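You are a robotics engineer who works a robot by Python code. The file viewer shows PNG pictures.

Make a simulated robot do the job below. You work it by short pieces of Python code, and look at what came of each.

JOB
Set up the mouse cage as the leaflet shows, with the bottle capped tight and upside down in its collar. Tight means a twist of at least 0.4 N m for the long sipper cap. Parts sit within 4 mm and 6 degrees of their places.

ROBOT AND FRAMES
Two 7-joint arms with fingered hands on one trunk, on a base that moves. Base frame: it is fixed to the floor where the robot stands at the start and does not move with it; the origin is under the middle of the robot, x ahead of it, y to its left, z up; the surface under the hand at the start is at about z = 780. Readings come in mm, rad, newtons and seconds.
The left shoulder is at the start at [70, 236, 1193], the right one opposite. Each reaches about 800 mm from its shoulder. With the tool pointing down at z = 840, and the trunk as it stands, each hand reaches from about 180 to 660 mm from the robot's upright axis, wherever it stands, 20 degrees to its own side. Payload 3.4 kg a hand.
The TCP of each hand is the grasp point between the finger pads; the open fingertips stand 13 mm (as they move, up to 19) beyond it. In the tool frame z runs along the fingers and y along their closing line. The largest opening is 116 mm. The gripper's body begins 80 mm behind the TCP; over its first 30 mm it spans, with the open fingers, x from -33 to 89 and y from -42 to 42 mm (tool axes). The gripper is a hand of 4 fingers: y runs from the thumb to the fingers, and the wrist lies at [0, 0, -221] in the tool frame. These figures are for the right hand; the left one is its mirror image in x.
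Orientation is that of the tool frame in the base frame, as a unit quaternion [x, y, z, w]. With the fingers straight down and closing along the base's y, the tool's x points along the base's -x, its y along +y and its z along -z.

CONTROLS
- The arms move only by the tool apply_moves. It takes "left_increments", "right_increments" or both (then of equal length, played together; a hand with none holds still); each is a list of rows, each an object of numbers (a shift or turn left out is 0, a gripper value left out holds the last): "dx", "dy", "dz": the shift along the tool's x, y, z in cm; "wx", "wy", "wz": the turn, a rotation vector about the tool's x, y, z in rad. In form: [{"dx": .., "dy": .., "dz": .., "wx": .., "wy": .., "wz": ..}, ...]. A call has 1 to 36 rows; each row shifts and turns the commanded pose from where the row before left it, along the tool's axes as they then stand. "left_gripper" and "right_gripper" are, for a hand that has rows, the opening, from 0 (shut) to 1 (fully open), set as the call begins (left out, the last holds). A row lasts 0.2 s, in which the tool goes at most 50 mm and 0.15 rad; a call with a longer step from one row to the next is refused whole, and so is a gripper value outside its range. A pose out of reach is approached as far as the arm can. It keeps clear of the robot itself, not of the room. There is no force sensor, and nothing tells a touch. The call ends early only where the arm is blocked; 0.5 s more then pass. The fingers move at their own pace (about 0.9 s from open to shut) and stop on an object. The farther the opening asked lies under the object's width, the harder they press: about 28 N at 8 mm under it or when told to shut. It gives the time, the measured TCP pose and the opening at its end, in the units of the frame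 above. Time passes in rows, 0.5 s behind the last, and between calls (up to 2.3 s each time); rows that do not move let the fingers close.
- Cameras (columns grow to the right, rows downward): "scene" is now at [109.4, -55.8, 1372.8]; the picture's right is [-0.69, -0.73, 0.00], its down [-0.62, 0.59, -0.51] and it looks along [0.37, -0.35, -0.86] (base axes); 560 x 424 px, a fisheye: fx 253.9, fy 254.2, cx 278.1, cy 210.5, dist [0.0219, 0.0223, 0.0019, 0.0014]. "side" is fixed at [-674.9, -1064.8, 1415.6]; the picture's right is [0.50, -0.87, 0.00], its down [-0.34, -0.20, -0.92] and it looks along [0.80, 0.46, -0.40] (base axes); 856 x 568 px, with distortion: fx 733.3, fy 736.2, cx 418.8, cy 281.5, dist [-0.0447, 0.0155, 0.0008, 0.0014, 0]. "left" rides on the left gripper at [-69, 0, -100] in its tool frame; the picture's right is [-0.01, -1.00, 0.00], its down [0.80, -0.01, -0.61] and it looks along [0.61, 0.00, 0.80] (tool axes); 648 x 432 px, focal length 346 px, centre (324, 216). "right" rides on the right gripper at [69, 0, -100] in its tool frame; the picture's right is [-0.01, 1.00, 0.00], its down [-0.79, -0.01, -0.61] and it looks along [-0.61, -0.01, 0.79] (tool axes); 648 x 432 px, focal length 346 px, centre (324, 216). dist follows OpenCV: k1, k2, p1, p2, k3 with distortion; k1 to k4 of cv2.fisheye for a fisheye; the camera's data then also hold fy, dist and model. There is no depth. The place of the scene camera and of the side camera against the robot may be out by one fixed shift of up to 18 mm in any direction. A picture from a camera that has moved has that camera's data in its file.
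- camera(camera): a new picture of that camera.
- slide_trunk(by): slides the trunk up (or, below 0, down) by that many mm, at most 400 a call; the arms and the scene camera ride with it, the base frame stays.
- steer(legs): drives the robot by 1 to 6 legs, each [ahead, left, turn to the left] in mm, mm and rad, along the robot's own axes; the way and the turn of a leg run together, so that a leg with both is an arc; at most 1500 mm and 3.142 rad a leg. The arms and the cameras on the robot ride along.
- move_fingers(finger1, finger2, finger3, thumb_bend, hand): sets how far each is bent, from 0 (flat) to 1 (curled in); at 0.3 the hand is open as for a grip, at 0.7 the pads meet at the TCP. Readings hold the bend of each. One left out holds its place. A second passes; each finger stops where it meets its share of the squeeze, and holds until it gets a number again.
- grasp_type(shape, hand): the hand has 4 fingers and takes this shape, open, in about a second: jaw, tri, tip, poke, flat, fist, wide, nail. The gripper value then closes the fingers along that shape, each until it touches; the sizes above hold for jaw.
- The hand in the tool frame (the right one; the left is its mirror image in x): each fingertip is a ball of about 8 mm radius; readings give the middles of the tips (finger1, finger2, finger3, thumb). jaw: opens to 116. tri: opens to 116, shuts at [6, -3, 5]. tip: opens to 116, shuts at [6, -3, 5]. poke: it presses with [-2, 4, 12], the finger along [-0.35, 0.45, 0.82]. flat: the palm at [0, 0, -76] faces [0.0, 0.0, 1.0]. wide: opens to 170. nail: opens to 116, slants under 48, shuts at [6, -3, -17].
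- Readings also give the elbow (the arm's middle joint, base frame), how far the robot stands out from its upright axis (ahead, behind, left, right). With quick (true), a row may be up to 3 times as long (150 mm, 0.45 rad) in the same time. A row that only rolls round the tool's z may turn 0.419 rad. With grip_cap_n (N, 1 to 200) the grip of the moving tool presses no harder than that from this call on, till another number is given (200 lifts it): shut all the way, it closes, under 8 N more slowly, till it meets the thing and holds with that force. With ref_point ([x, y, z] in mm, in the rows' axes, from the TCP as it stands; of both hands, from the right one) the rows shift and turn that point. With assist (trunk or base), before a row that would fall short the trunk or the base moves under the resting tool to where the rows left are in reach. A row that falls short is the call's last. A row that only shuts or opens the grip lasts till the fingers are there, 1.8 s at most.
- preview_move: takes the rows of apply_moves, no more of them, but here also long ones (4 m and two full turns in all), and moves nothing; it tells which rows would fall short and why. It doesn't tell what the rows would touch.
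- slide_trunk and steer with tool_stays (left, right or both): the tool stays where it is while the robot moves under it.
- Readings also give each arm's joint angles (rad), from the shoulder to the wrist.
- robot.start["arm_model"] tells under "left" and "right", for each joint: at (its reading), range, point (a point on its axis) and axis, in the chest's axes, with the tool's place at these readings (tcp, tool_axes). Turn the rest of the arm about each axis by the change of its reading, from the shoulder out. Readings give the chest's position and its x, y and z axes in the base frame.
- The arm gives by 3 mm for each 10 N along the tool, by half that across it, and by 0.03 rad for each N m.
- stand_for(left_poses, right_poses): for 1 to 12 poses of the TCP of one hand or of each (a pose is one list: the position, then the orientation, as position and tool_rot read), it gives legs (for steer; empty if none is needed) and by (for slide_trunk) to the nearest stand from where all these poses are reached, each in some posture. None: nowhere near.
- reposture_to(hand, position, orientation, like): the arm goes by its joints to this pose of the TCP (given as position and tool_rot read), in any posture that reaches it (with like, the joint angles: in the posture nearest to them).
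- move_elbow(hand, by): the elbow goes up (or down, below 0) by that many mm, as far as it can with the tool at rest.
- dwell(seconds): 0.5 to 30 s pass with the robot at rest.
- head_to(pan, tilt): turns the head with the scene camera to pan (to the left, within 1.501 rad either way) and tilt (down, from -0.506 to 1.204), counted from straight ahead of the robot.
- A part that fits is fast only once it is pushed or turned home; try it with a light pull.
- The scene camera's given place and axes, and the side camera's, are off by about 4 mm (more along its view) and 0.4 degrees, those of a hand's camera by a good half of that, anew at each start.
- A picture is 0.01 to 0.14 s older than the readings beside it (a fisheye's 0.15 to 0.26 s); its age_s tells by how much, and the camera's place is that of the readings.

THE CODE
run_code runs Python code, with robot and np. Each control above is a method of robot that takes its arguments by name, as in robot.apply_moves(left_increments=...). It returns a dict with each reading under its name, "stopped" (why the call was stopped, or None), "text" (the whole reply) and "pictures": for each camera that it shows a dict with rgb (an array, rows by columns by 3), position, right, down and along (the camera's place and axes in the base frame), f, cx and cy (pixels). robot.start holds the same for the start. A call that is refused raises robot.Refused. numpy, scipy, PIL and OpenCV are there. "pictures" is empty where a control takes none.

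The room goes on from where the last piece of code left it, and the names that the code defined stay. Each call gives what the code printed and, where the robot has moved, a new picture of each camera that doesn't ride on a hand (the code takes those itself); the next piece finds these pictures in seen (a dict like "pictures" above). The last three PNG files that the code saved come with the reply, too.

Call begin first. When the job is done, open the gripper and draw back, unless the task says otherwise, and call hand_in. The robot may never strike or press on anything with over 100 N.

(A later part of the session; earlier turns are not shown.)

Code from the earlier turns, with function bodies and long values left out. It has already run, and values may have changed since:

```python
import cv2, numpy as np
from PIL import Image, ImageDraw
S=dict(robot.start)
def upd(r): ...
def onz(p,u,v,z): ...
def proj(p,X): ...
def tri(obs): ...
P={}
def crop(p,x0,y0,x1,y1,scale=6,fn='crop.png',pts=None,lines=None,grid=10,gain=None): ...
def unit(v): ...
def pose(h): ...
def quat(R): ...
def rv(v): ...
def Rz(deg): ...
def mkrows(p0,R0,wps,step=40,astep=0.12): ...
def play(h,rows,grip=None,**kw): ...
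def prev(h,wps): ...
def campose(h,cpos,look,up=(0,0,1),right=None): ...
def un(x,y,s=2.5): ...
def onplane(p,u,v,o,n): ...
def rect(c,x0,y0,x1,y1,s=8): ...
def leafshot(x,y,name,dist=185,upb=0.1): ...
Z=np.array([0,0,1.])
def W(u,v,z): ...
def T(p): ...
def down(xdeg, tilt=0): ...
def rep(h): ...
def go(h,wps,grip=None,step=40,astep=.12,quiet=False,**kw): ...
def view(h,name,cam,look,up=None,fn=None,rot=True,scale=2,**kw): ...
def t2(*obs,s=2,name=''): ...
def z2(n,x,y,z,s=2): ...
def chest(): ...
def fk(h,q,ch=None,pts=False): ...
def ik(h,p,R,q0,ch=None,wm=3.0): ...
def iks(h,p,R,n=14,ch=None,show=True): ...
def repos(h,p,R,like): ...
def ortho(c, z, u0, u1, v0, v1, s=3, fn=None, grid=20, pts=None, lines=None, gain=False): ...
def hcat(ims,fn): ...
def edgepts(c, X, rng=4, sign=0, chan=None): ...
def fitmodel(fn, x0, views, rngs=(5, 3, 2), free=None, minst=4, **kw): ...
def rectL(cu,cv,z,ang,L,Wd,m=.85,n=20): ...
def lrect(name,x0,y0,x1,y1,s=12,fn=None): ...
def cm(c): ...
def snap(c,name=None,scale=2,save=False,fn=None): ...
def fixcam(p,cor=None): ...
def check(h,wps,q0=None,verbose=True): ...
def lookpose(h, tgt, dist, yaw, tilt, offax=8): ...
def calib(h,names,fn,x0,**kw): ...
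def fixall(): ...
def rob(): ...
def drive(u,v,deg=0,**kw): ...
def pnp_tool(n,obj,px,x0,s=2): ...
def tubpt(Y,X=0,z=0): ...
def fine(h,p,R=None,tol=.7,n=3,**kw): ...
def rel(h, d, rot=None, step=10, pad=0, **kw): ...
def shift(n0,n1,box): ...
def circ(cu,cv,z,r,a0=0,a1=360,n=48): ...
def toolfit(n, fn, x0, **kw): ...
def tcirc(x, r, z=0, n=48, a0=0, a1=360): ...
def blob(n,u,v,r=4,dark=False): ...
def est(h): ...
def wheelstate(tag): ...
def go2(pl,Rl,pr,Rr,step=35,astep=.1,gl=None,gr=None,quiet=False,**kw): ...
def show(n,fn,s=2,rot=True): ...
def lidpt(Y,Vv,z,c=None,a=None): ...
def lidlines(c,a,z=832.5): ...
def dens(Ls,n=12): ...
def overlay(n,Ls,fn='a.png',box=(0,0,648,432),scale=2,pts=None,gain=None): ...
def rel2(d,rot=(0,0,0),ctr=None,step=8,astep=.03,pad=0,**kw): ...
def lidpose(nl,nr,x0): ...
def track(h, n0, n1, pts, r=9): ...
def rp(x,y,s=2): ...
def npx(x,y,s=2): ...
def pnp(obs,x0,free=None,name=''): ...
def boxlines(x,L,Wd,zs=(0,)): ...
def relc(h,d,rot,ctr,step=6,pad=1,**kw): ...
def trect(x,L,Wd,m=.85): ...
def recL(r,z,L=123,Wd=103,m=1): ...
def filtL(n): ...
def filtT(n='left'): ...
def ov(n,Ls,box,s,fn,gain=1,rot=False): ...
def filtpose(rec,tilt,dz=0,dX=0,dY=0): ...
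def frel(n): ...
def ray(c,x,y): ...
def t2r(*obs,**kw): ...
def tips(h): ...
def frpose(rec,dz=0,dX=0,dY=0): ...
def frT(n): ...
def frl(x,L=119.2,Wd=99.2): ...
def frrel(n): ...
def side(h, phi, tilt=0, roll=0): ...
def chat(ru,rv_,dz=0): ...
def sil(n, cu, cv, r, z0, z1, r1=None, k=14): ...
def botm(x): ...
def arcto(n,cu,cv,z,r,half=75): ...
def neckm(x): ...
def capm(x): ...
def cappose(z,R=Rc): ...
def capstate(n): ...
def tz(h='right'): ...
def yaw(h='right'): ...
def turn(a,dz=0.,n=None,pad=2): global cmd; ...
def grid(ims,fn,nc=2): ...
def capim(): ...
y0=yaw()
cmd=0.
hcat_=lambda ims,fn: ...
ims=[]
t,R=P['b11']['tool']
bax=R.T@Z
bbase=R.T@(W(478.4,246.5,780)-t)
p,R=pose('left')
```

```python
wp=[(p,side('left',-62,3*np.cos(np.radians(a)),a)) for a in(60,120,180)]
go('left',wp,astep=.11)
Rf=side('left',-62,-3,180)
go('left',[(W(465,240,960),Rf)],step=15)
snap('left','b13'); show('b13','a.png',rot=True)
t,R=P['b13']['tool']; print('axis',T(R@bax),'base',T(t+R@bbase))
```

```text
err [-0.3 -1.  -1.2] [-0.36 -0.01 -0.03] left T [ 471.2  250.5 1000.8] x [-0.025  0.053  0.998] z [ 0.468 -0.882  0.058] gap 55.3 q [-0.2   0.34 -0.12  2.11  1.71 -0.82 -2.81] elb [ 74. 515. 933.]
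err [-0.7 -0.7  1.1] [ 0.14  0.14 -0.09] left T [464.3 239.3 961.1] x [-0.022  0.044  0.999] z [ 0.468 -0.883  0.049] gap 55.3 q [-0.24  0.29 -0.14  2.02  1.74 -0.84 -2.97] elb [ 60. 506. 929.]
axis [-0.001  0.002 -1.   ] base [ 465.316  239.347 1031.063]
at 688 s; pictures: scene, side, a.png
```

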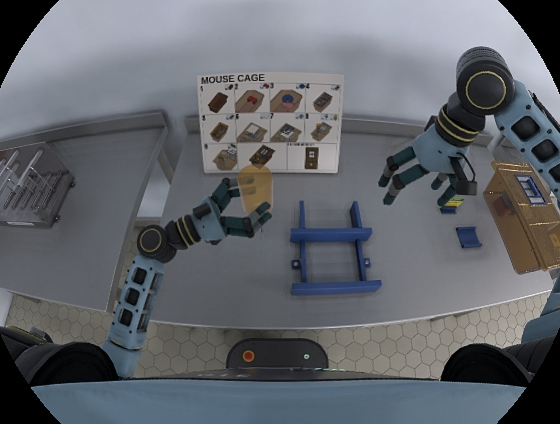

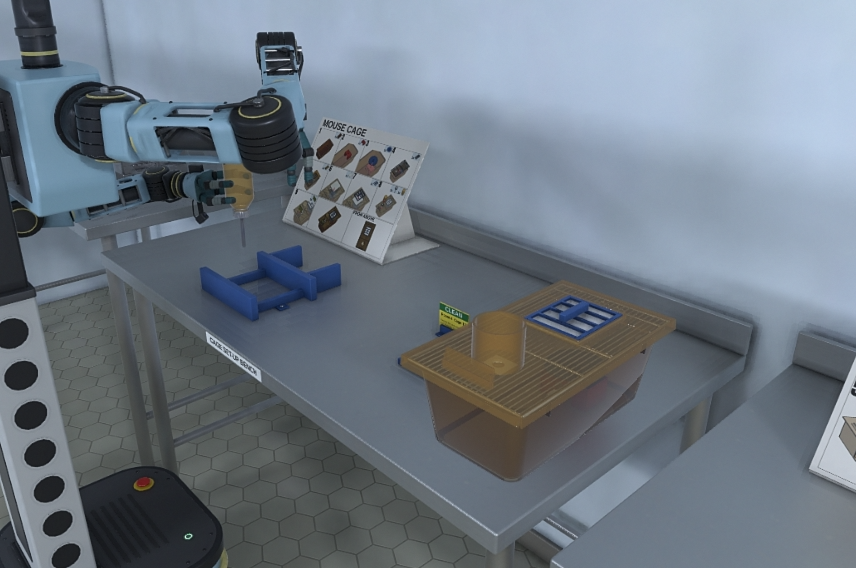

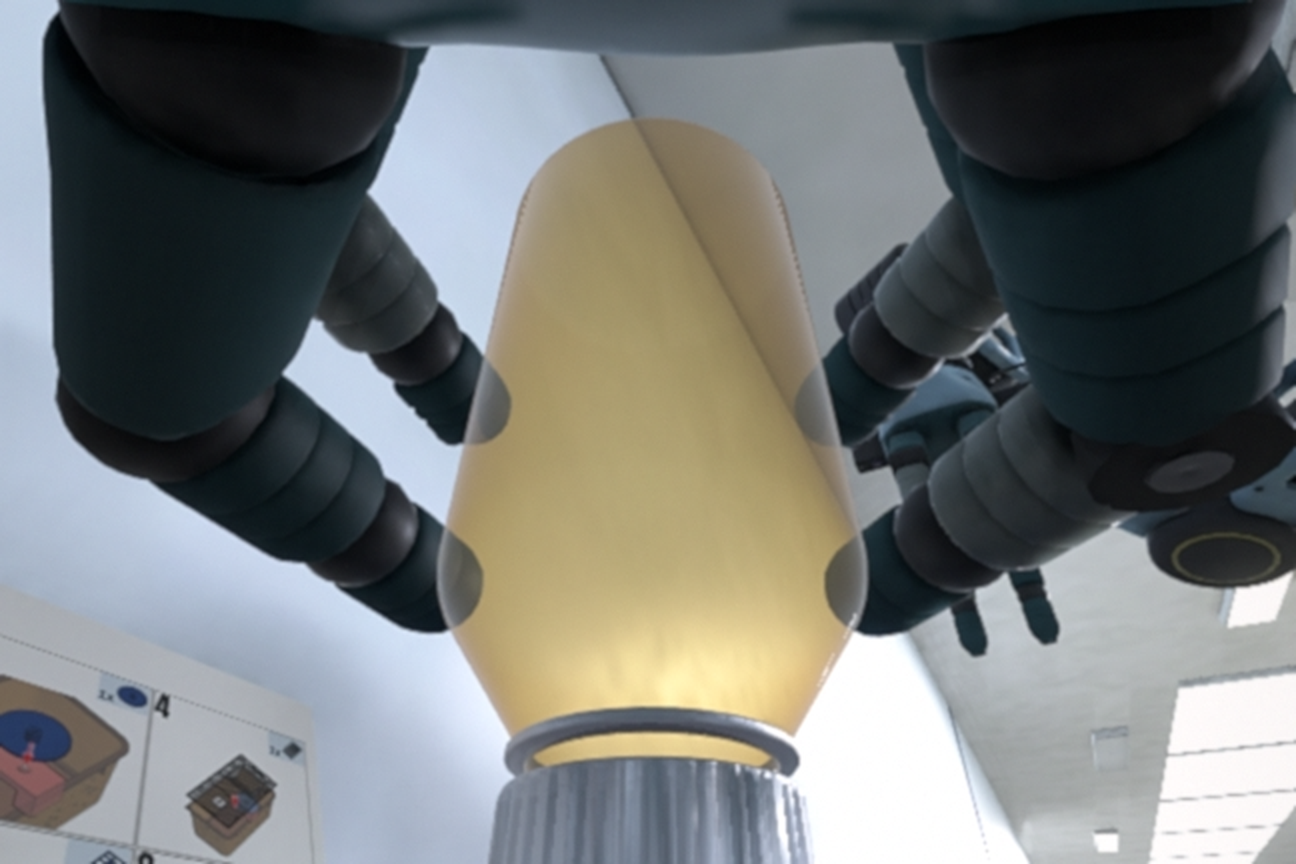

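```python
wp=[(W(450,100,1085),down(195)),(W(465.3,239.3,1075),down(208))]
print(check('right',wp)); go('right',wp,grip=0.78,step=30,grip_cap_n=200)
snap('right','m0'); t,R=P['m0']['tool']; print(T(t))
ov('m0',[circ(465.3,239.3,1031,27),circ(465.3,239.3,1024,31.3)],(200,20,460,260),4,'a.png',gain=None)
snap('left','m1'); show('m1','b.png')
```

```text
chk [ 450.  100. 1085.] [ 2.    0.62 -1.7   1.85  1.94 -1.59 -0.61] m 0.41 e 0.0
  chk [ 465.  239. 1075.] [ 1.92  0.13 -1.66  1.44  1.92 -1.58 -0.75] m 0.43 e 0.0
(np.float64(0.3845011800968072), np.float64(0.02421520415442149))
err [ 1.6 -1.5 -0.2] [-0.3   0.12 -0.38] right T [ 466.9  237.8 1074.8] x [-0.886 -0.464  0.004] z [-0.002 -0.005 -1.   ] gap 89.3 q [ 1.76  0.12 -1.45  1.44  1.74 -1.74 -0.71] elb [ 368.  -46. 1239.]
[ 466.056  238.366 1074.379]
at 691 s; pictures: scene, side, a.png, b.png
```

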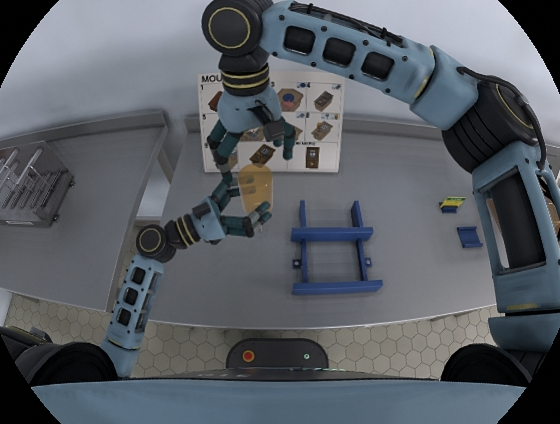

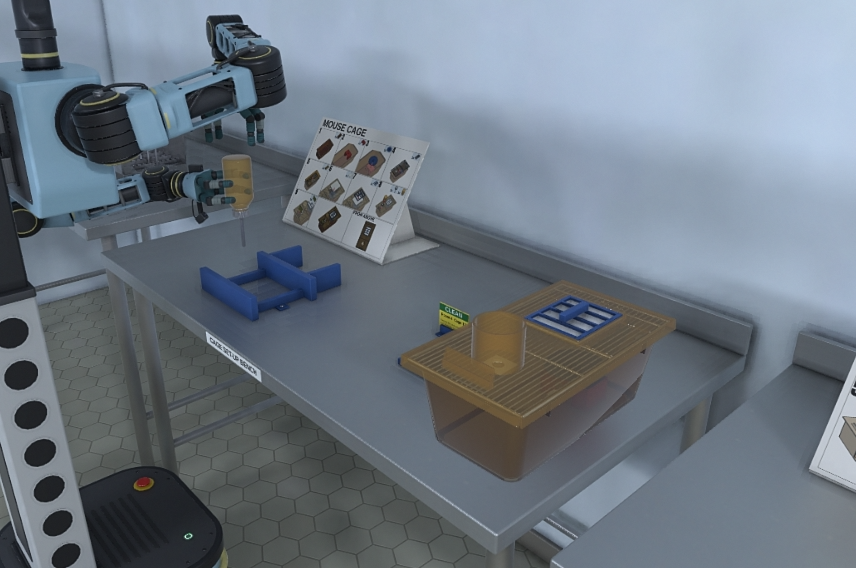

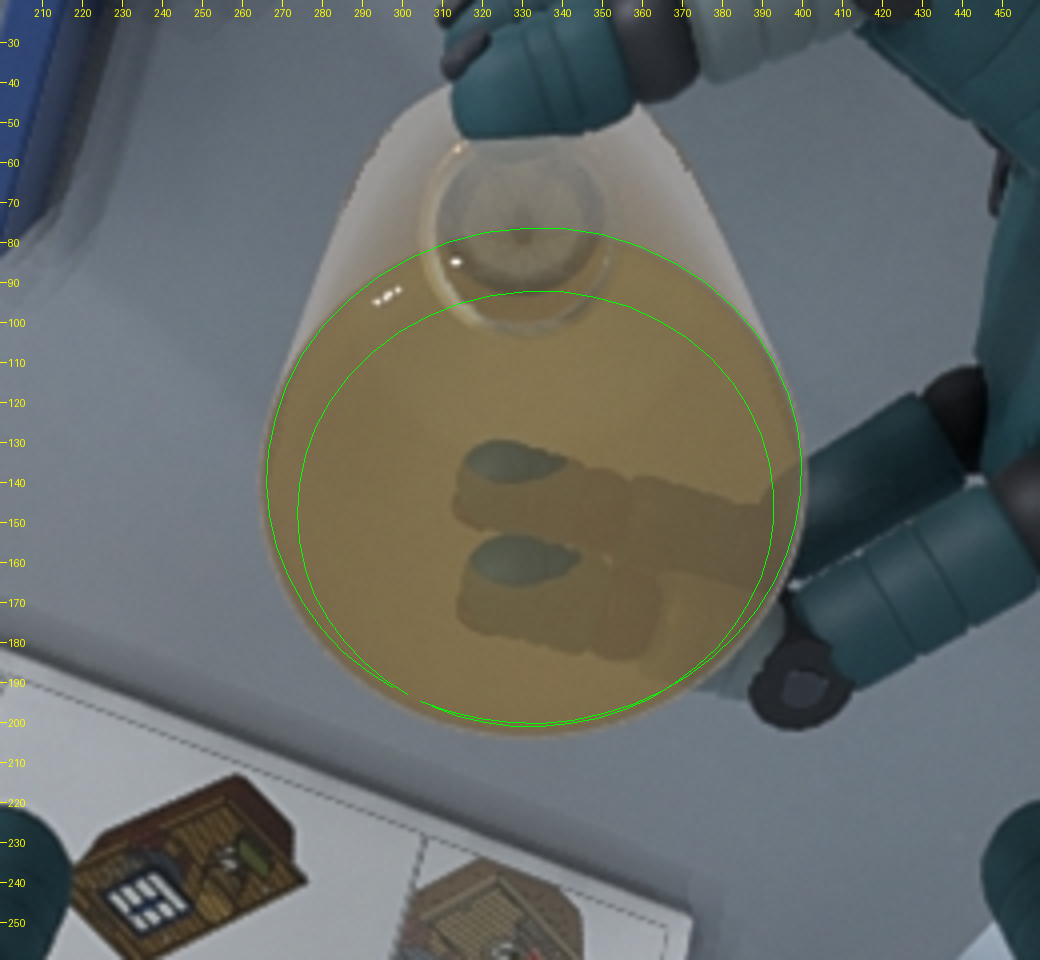

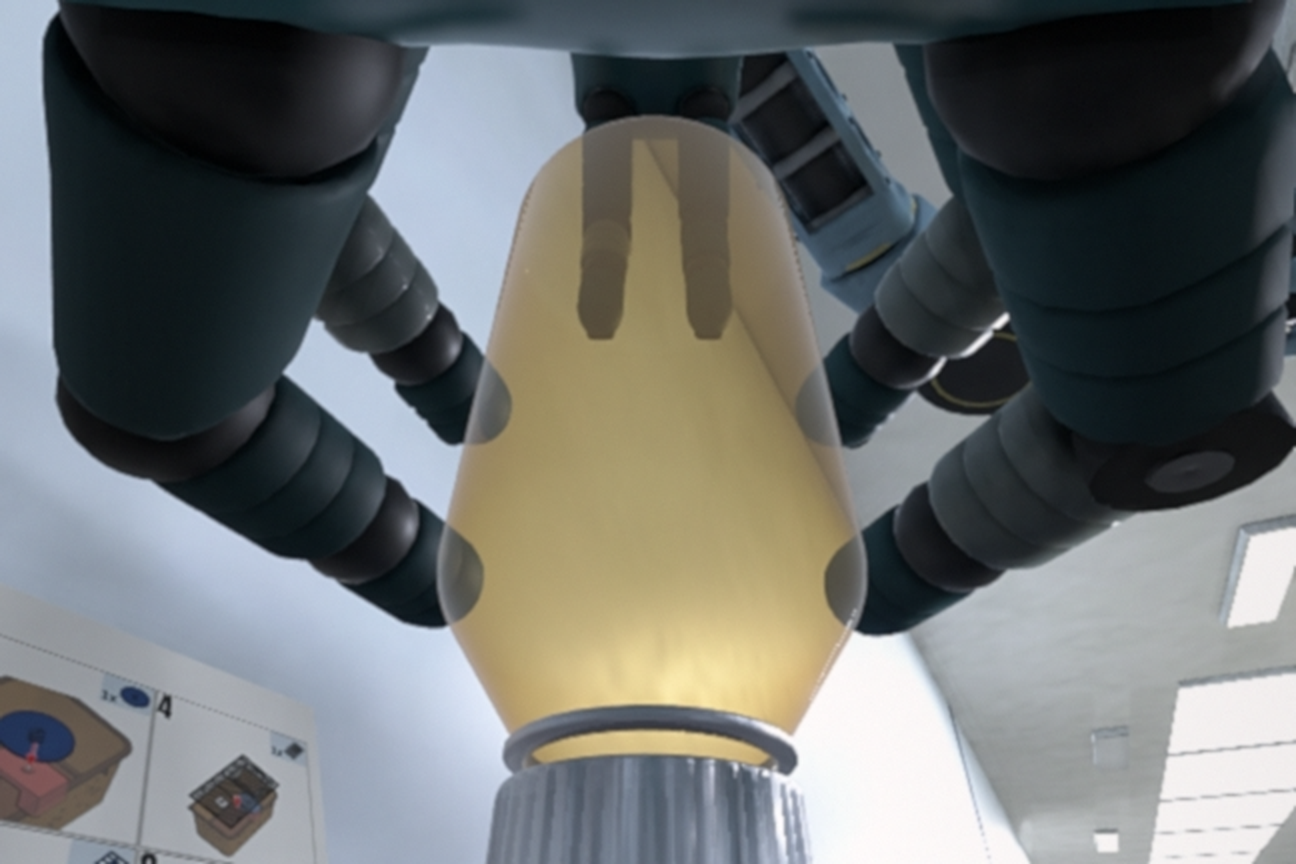

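```python
Rr=down(208)
go('right',[(W(465.5,239.3,1030),Rr)],step=12); go('right',[(W(465.5,239.3,1015),Rr)],step=6); fine('right',W(465.5,239.3,1015),Rr,n=1)
snap('left','m2'); show('m2','a.png'); print(tz())
play('right',[dict(dx=0)]*7,0.3,grip_cap_n=7); rep('right'); print(S['right_fingertips'])
play('right',[dict(dx=0)]*4,0.3,grip_cap_n=22); rep('right'); print(S['right_fingertips']); rep('left')
snap('left','m3'); show('m3','b.png'); snap('right','m4'); show('m4','c.png')
```

```text
err [-0.2  1.4 -1.5] [ 0.03 -0.36  0.2 ] right T [ 465.3  240.7 1028.5] x [-0.881 -0.473 -0.006] z [ 0.006  0.001 -1.   ] gap 89.3 q [ 1.68  0.14 -1.5   1.5   1.66 -1.66 -0.69] elb [ 374.  -50. 1224.]
err [-0.6 -0.   1. ] [0.08 0.41 0.2 ] right T [ 464.9  239.3 1016. ] x [-0.881 -0.473  0.006] z [-0.007  0.001 -1.   ] gap 89.3 q [ 1.66  0.14 -1.53  1.5   1.66 -1.63 -0.7 ] elb [ 374.  -52. 1220.]
fine err [-0.  -1.1  0.3] [ 0.09 -0.21 -0.26]
[ 464.9  239.3 1014.1]
right T [ 464.9  238.9 1015.4] x [-0.885 -0.465 -0.002] z [ 0.002  0.001 -1.   ] gap 46.7 q [ 1.66  0.15 -1.53  1.51  1.65 -1.63 -0.68] elb [ 377.  -53. 1215.]
[[18.2, 31.4, 4.4], [-19.5, 32.5, 5.0], [-19.1, -31.6, 3.8], [17.9, -29.9, 3.4]]
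right T [ 465.   238.9 1015.3] x [-0.885 -0.465 -0.004] z [ 0.004  0.002 -1.   ] gap 44.6 q [ 1.66  0.15 -1.53  1.51  1.65 -1.63 -0.68] elb [ 377.  -53. 1215.]
[[18.8, 31.5, 4.8], [-18.8, 31.8, 4.8], [-18.8, -30.5, 3.6], [19.1, -27.4, 3.4]]
left T [464.9 240.9 960.3] x [-0.024  0.046  0.999] z [ 0.468 -0.882  0.052] gap 55.3 q [-0.24  0.3  -0.15  2.03  1.75 -0.82 -2.97] elb [ 61. 507. 929.]
at 696 s; pictures: scene, side, a.png, b.png, c.png
```

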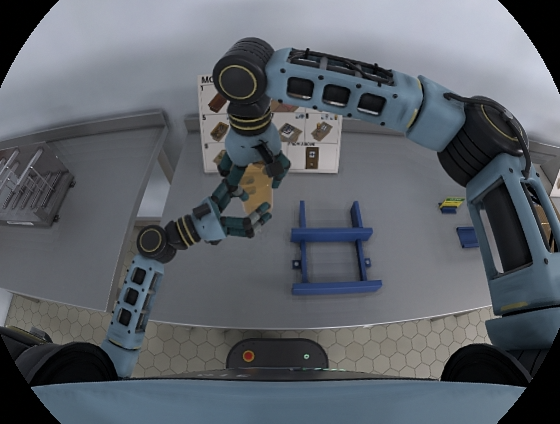

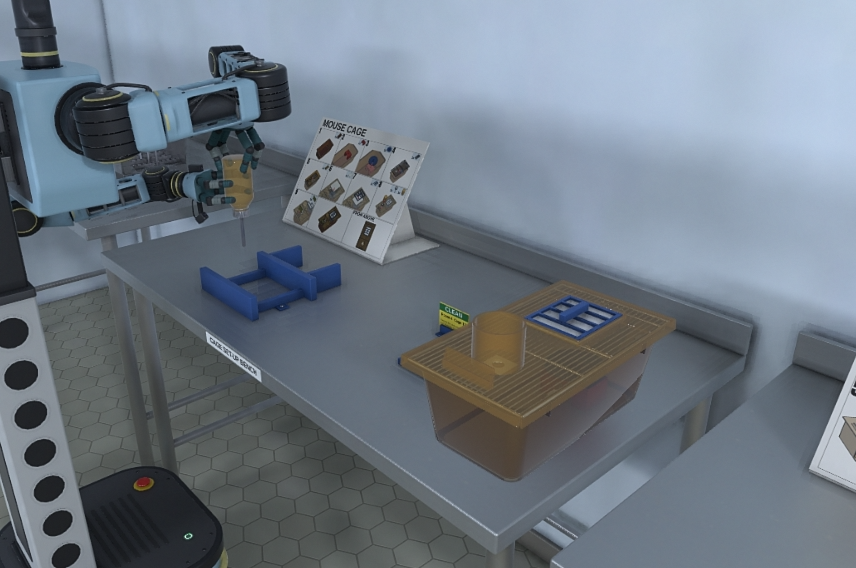

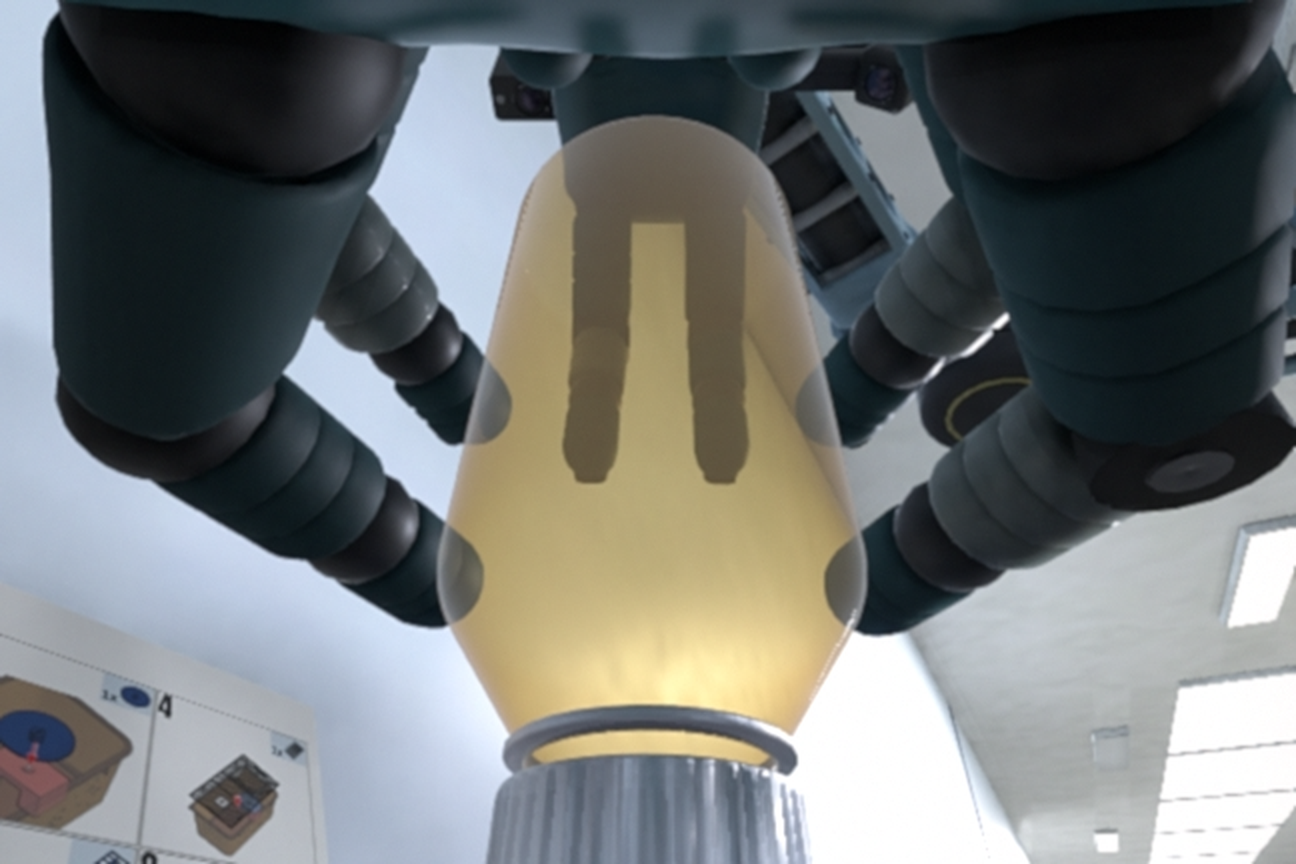

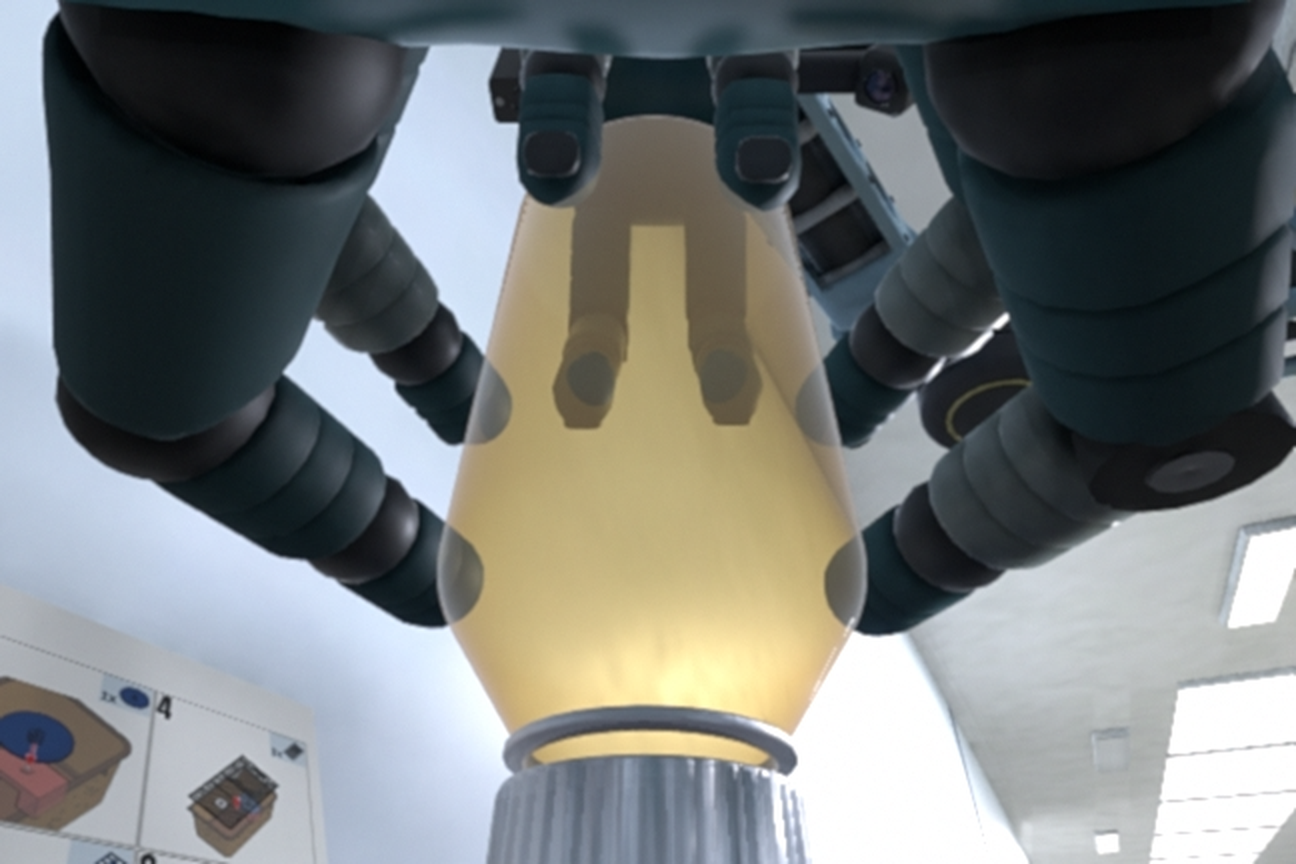

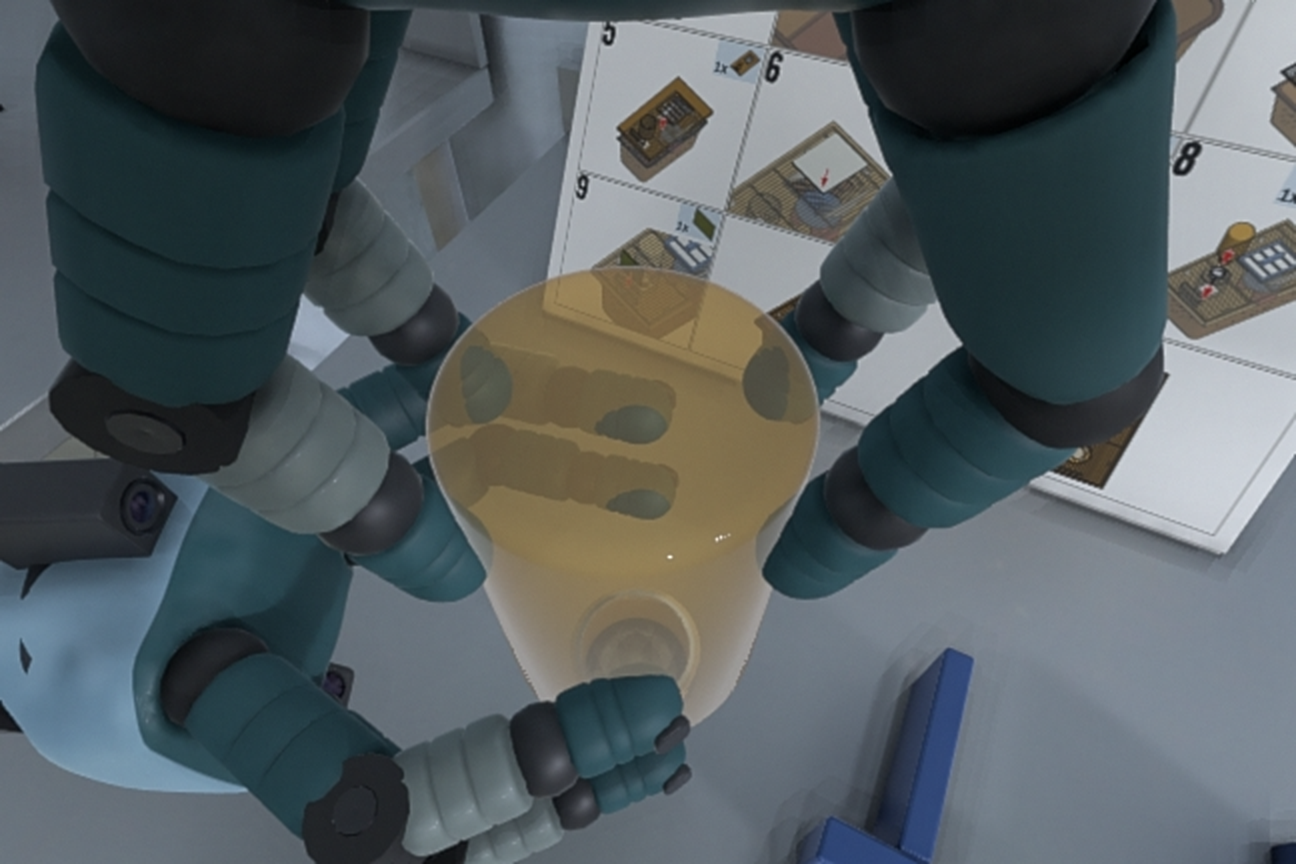

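```python
play('right',[dict(dx=0)]*3,0.28,grip_cap_n=200); rep('right'); print(S['right_fingertips'])
play('left',[dict(dx=0)]*4,0.6); rep('left'); snap('right','m5')
play('left',[dict(dx=0)]*3,0.9)
play('left',[dict(dz=-2)]*6+[dict(dx=0)]); rep('left'); rep('right')
snap('right','m6'); show('m6','a.png'); snap('left','m7'); show('m7','b.png')
```

```text
right T [ 465.   238.9 1015.2] x [-0.884 -0.467 -0.004] z [ 0.004  0.002 -1.   ] gap 44.5 q [ 1.66  0.15 -1.53  1.51  1.65 -1.63 -0.68] elb [ 377.  -53. 1215.]
[[18.9, 31.4, 3.3], [-18.7, 32.6, 4.1], [-19.6, -29.0, 4.6], [19.1, -27.4, 3.4]]
left T [465.1 240.5 960.7] x [-0.023  0.046  0.999] z [ 0.473 -0.88   0.051] gap 69.4 q [-0.24  0.3  -0.15  2.03  1.75 -0.82 -2.97] elb [ 65. 508. 930.]
left T [408.5 345.9 953.9] x [-0.023  0.046  0.999] z [ 0.471 -0.881  0.051] gap 103.6 q [-0.42  0.03  0.35  2.1   1.76 -1.38 -3.01] elb [ 11. 445. 931.]
right T [ 464.9  238.9 1015.3] x [-0.885 -0.465 -0.002] z [ 0.002  0.001 -1.   ] gap 44.8 q [ 1.66  0.15 -1.53  1.51  1.65 -1.63 -0.68] elb [ 376.  -54. 1217.]
at 704 s; pictures: scene, side, a.png, b.png
```

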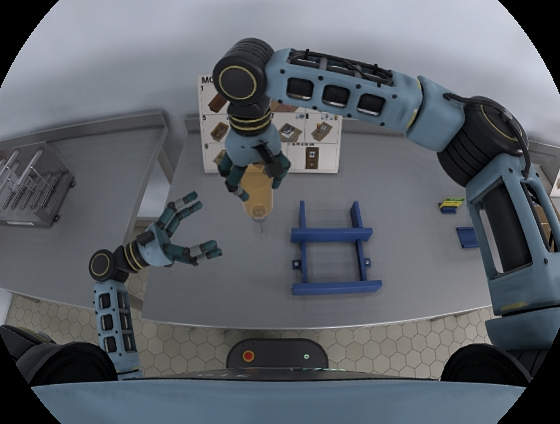

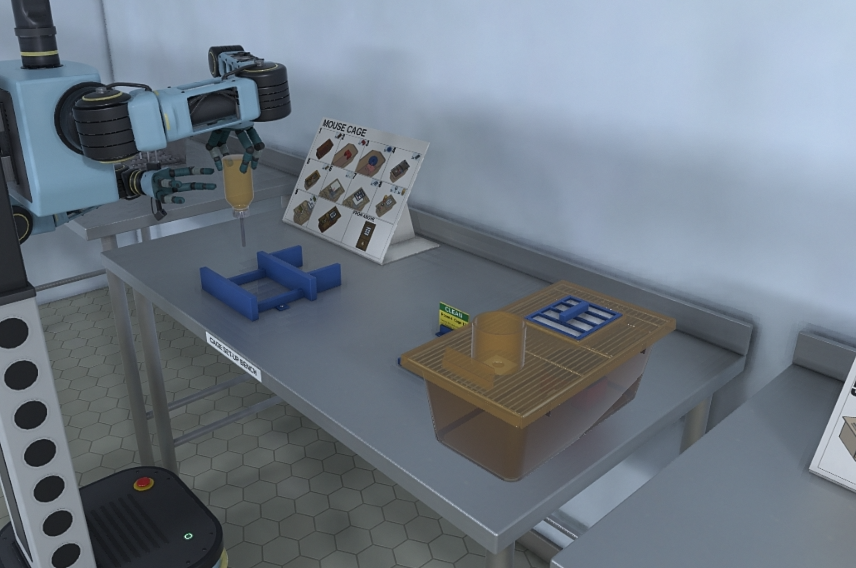

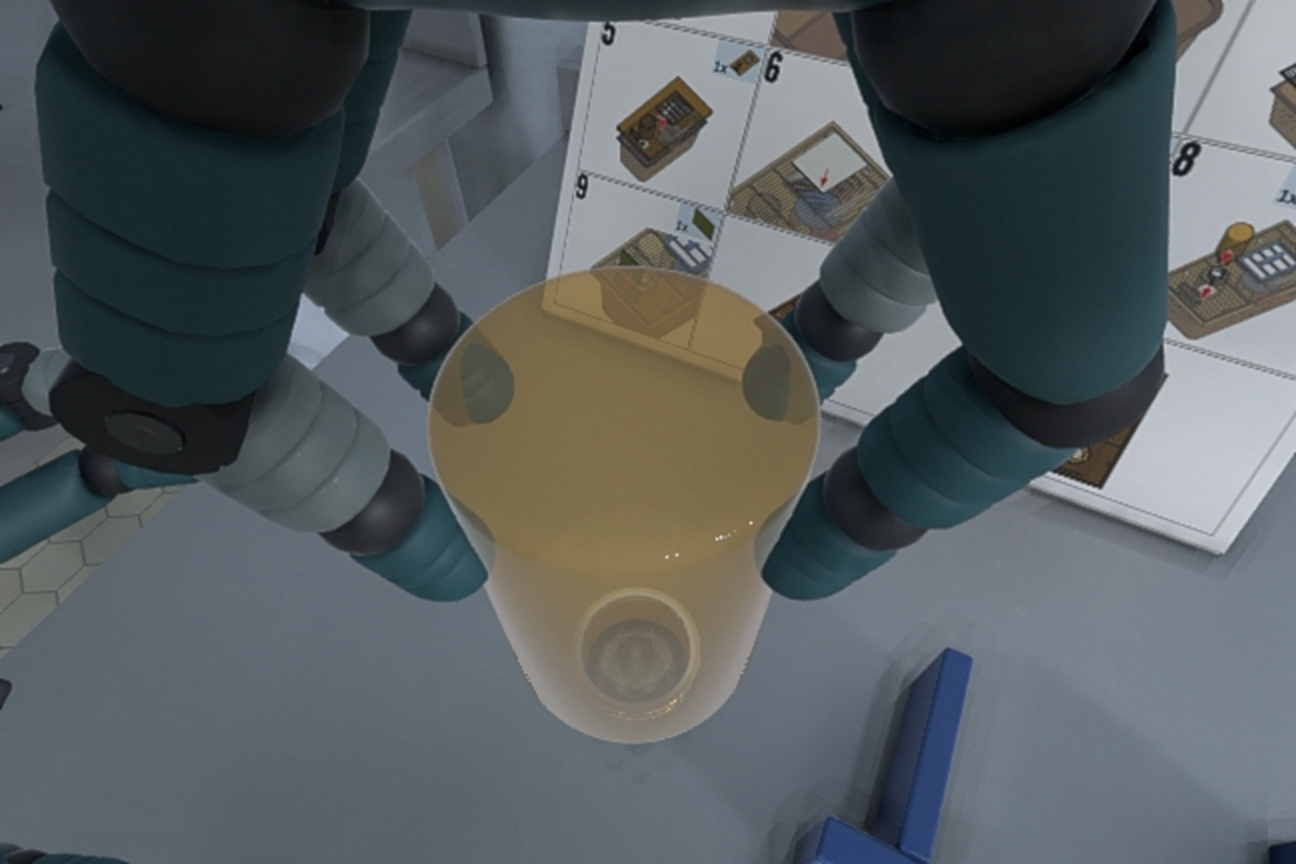

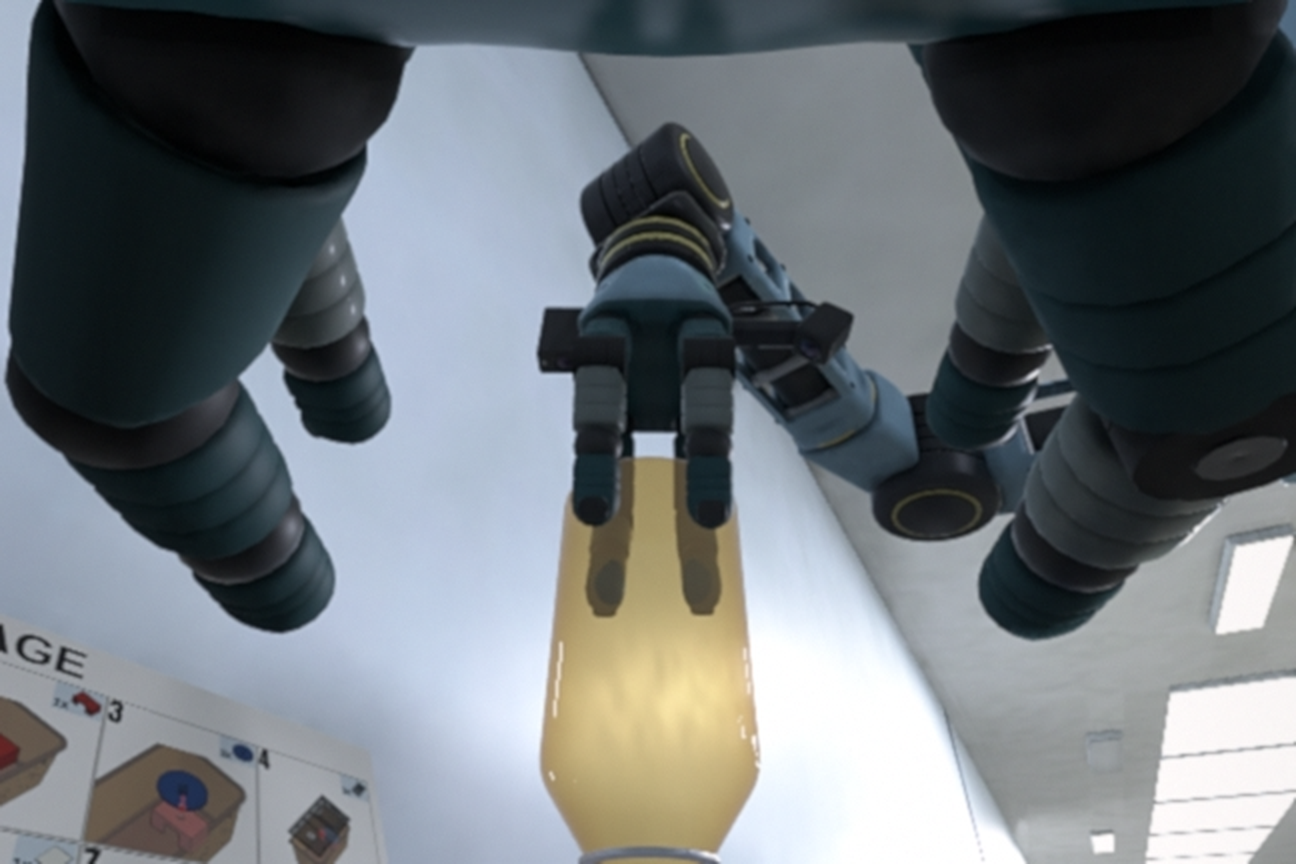

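```python
upd(robot.slide_trunk(by=160)); rep('left'); rep('right')
wp=[(W(430,-30,1200),down(180))]; print(check('right',wp)); go('right',wp,step=20,astep=.06)
p,R=pose('left')
wp=[(W(430,320,1110),side('left',-62,0,120)),(W(430,320,1110),side('left',-62,0,60)),(W(430,330,1110),side('left',-65,0,0)),(W(433,344,1100),side('left',-65,25)),(W(433,344,1110),side('left',-65,50)),(W(442,326,1160),side('left',-65,80)),(W(440,380,1180),down(30)),(W(440,400,1180),down(-40))]
print(check('left',wp))
```

```text
left T [ 407.4  344.4 1113.5] x [-0.024  0.046  0.999] z [ 0.468 -0.882  0.052] gap 103.6 q [-0.42  0.02  0.36  2.1   1.75 -1.38 -3.01] elb [  14.  443. 1089.]
right T [ 464.7  239.4 1174.8] x [-0.885 -0.465 -0.002] z [ 0.002  0.001 -1.   ] gap 45.4 q [ 1.66  0.15 -1.53  1.51  1.65 -1.63 -0.68] elb [ 373.  -55. 1375.]
  chk [ 430.  -30. 1200.] [ 1.89  1.1  -1.69  2.1   1.78 -1.64 -0.56] m 0.37 e 0.0
(np.float64(0.3665856915193757), np.float64(0.018926741076569355))
err [ 1.6 -0.6 -0.8] [-0.21 -0.15  0.15] right T [ 431.6  -30.6 1199.2] x [-1.    -0.003 -0.003] z [ 0.003 -0.004 -1.   ] gap 44.7 q [ 1.67  1.09 -1.45  2.11  1.72 -1.73 -0.54] elb [ 250. -275. 1368.]
  chk [ 430.  320. 1110.] [-0.41  0.3   0.13  2.09  1.83 -1.06 -1.95] m 0.43 e 0.0
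  chk [ 430.  320. 1110.] [-0.41  0.33  0.12  2.09  1.85 -1.03 -0.92] m 0.43 e 0.0
  chk [ 430.  330. 1110.] [-0.37  0.35  0.14  2.04  1.89 -1.11  0.13] m 0.47 e 0.0
  chk [ 433.  344. 1100.] [-0.32  0.73  0.08  2.22  1.58 -1.    0.63] m 0.29 e 0.0
  chk [ 433.  344. 1110.] [ 0.53  1.31 -0.74  2.31  1.47 -0.91  1.26] m 0.20 e 0.0
  chk [ 442.  326. 1160.] [ 1.67  0.91 -1.59  2.11  1.64 -1.42  1.63] m 0.41 e 0.0
  chk [ 440.  380. 1180.] [ 1.85  0.94 -1.71  2.05  1.75 -1.57  0.05] m 0.44 e 0.0
  chk [ 440.  400. 1180.] [ 1.84  1.   -1.7   2.06  1.74 -1.59 -1.22] m 0.42 e 0.0
(np.float64(0.2004270770729657), np.float64(0.042358881078599885))
at 710 s; pictures: scene, side
```

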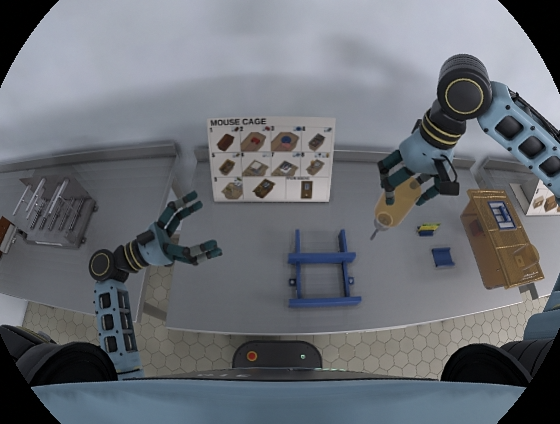

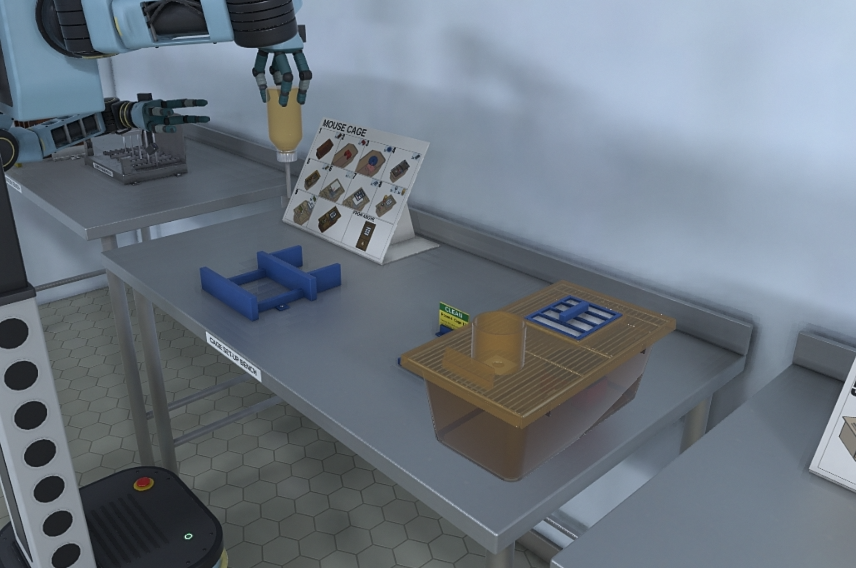

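```python
go('left',wp[:3]); go('left',wp[3:6]); go('left',wp[6:])
go('right',(W(431,-30,1218),down(180)),step=15)
drive(-40,193); drive(-40,-430)
rep('right'); rep('left'); snap('right','n0'); show('n0','a.png'); snap('scene','s3',fn='b.png')
```

```text
err [-0.4 -0.6  0.6] [ 0.07 -0.03 -0.3 ] left T [ 429.6  329.4 1110.6] x [ 0.001  0.001 -1.   ] z [ 0.418 -0.909 -0.001] gap 103.6 q [-0.35  0.24  0.21  2.04  1.81 -1.22  0.16] elb [  32.  502. 1095.]
err [ 0.5 -0.2 -1.3] [-0.16 -0.02  0.33] left T [ 442.5  325.8 1158.7] x [-0.421  0.89  -0.176] z [ 0.075 -0.16  -0.984] gap 103.6 q [ 0.85  0.64 -0.68  2.13  1.23 -1.99  1.56] elb [ 284.  582. 1217.]
err [-0.8  1.2  2.8] [-0.07  0.25  0.18] left T [ 439.2  401.2 1182.8] x [ 0.768 -0.64  -0.003] z [-0.004 -0.001 -1.   ] gap 103.6 q [ 1.34  0.99 -1.16  2.08  1.57 -1.83 -1.21] elb [ 267.  644. 1329.]
err [ 0.9  0.7 -1.2] [ 0.36 -0.06  0.28] right T [ 431.9  -29.3 1216.8] x [-1.    -0.005 -0.001] z [ 0.001  0.006 -1.   ] gap 45.0 q [ 1.72  1.1  -1.46  2.11  1.76 -1.74 -0.54] elb [ 247. -273. 1381.]
robot [-39.5 191.    0.5] [481.0, 263.0, 519.0, 532.0]
robot [ -40.1 -430.7    0.3] [478.0, 263.0, 520.0, 532.0]
right T [ 360.8 -653.4 1216.7] x [-1.    -0.005 -0.001] z [ 0.001  0.004 -1.   ] gap 45.0 q [ 1.72  1.1  -1.46  2.1   1.76 -1.74 -0.54] elb [ 178. -897. 1380.]
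left T [ 368.  -221.4 1179.9] x [ 0.768 -0.64  -0.001] z [-0.002 -0.002 -1.   ] gap 103.6 q [ 1.34  0.98 -1.16  2.08  1.57 -1.83 -1.21] elb [ 195.   21. 1328.]
at 733 s; pictures: scene, side, a.png, b.png
```

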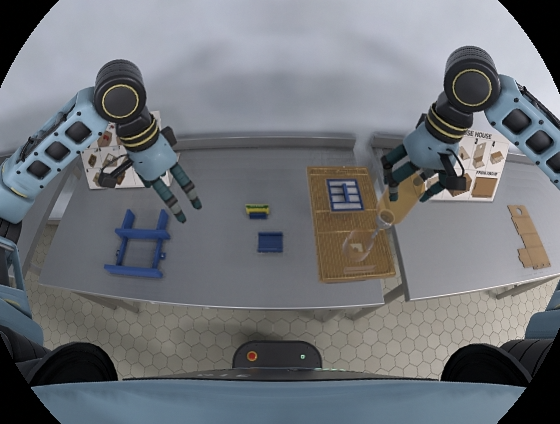

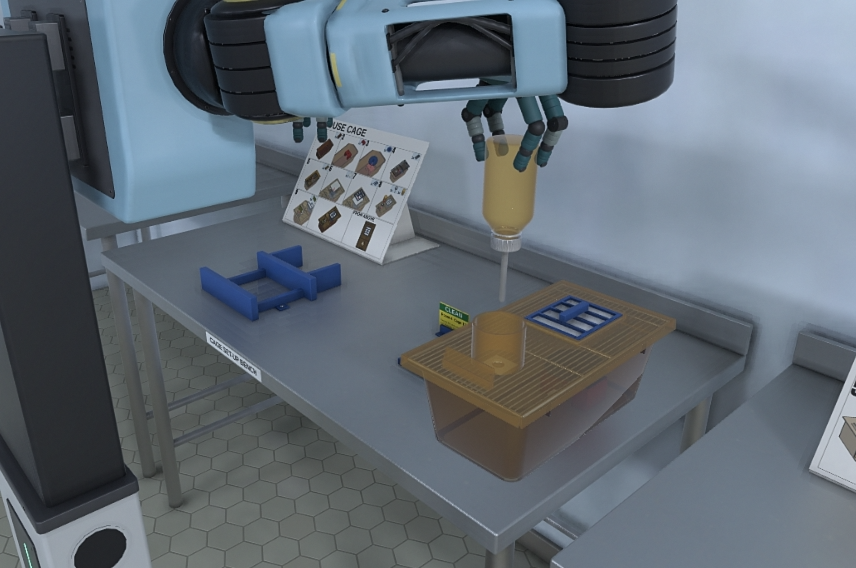

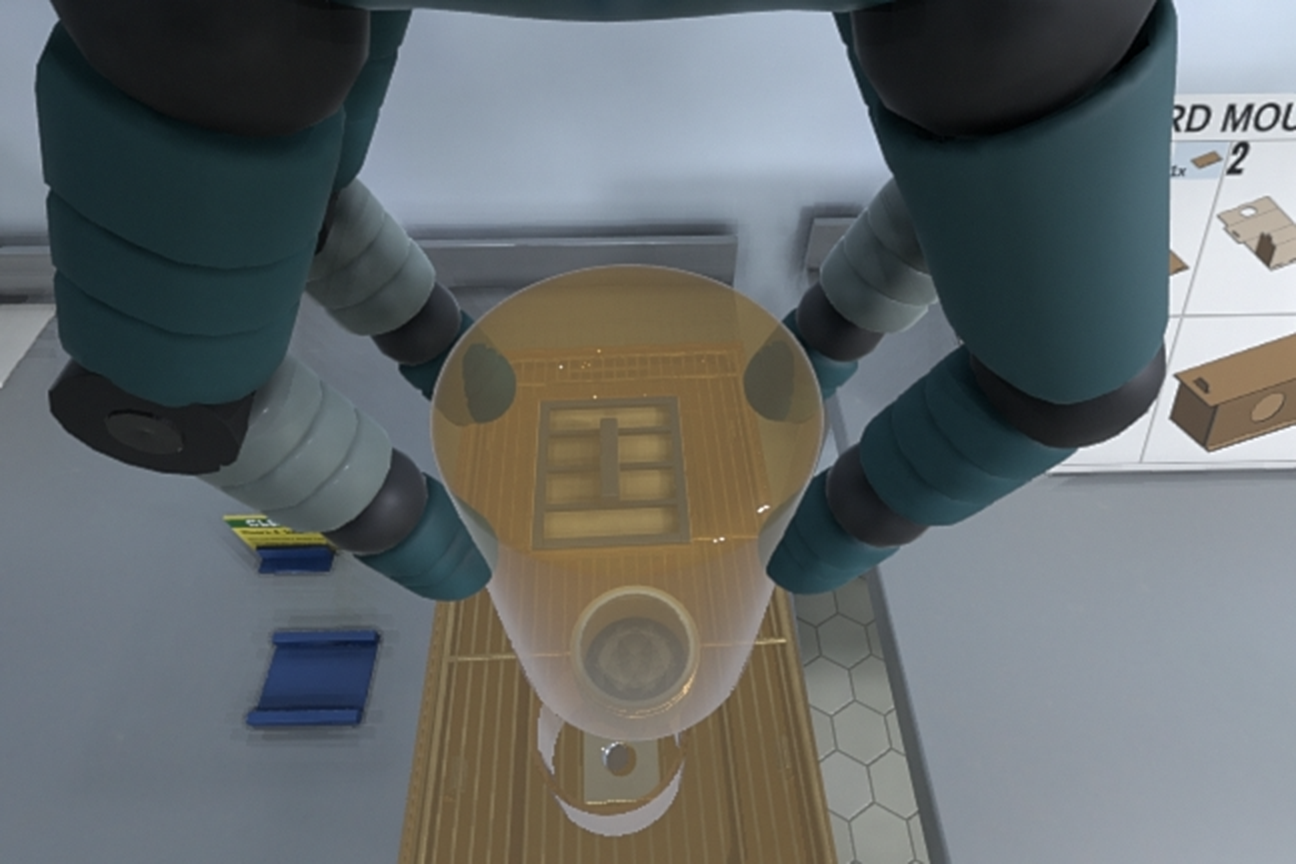

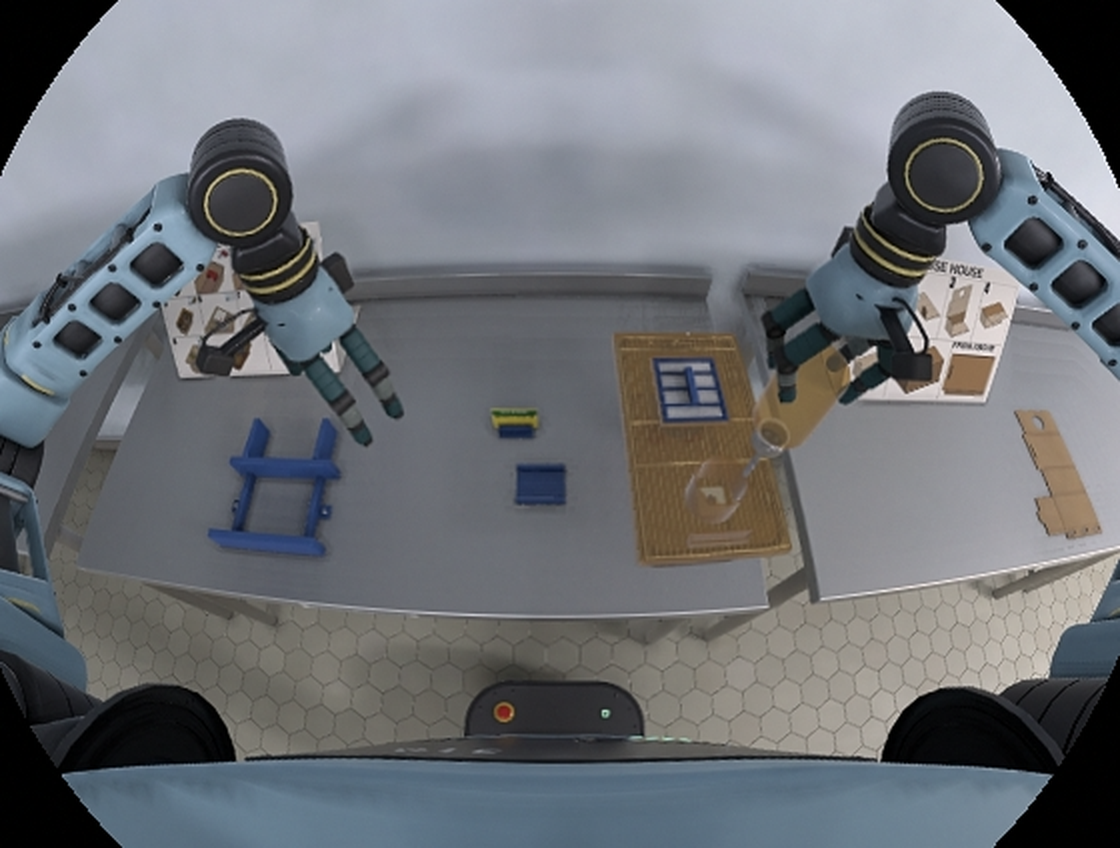

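```python
upd(robot.grasp_type(shape='wide',hand='left'))
wA=lookpose('left',(370,-636,1010),290,-95,72,2); wB=lookpose('left',(370,-636,1010),300,-45,66,2)
for w in(wA,wB): print(T(w[0]).round(),T(w[1][:,2]).round(2))
print(check('left',[wA,wB]))
go('left',[wA]); snap('left','p0'); show('p0','a.png')
```

```text
[ 383. -478. 1060.] [-0.05 -0.6  -0.8 ]
[ 255. -522. 1081.] [ 0.36 -0.36 -0.86]
  chk [ 383. -478. 1060.] [ 1.05  0.52 -1.33  1.75  1.46 -1.06 -2.16] m 0.76 e 0.0
  chk [ 255. -522. 1081.] [ 1.4   0.19 -1.77  2.24  0.76 -1.37 -0.21] m 0.27 e 0.0
(np.float64(0.2684996829082875), np.float64(0.031115744496841576))
err [ 1.1  0.7 -0.8] [ 0.11 -0.04  0.05] left T [ 384.1 -477.2 1059.5] x [-0.078 -0.799  0.597] z [-0.049 -0.595 -0.803] gap 168.1 q [ 1.    0.52 -1.27  1.77  1.42 -1.1  -2.16] elb [ 243.  -81. 1228.]
at 737 s; pictures: scene, side, a.png
```

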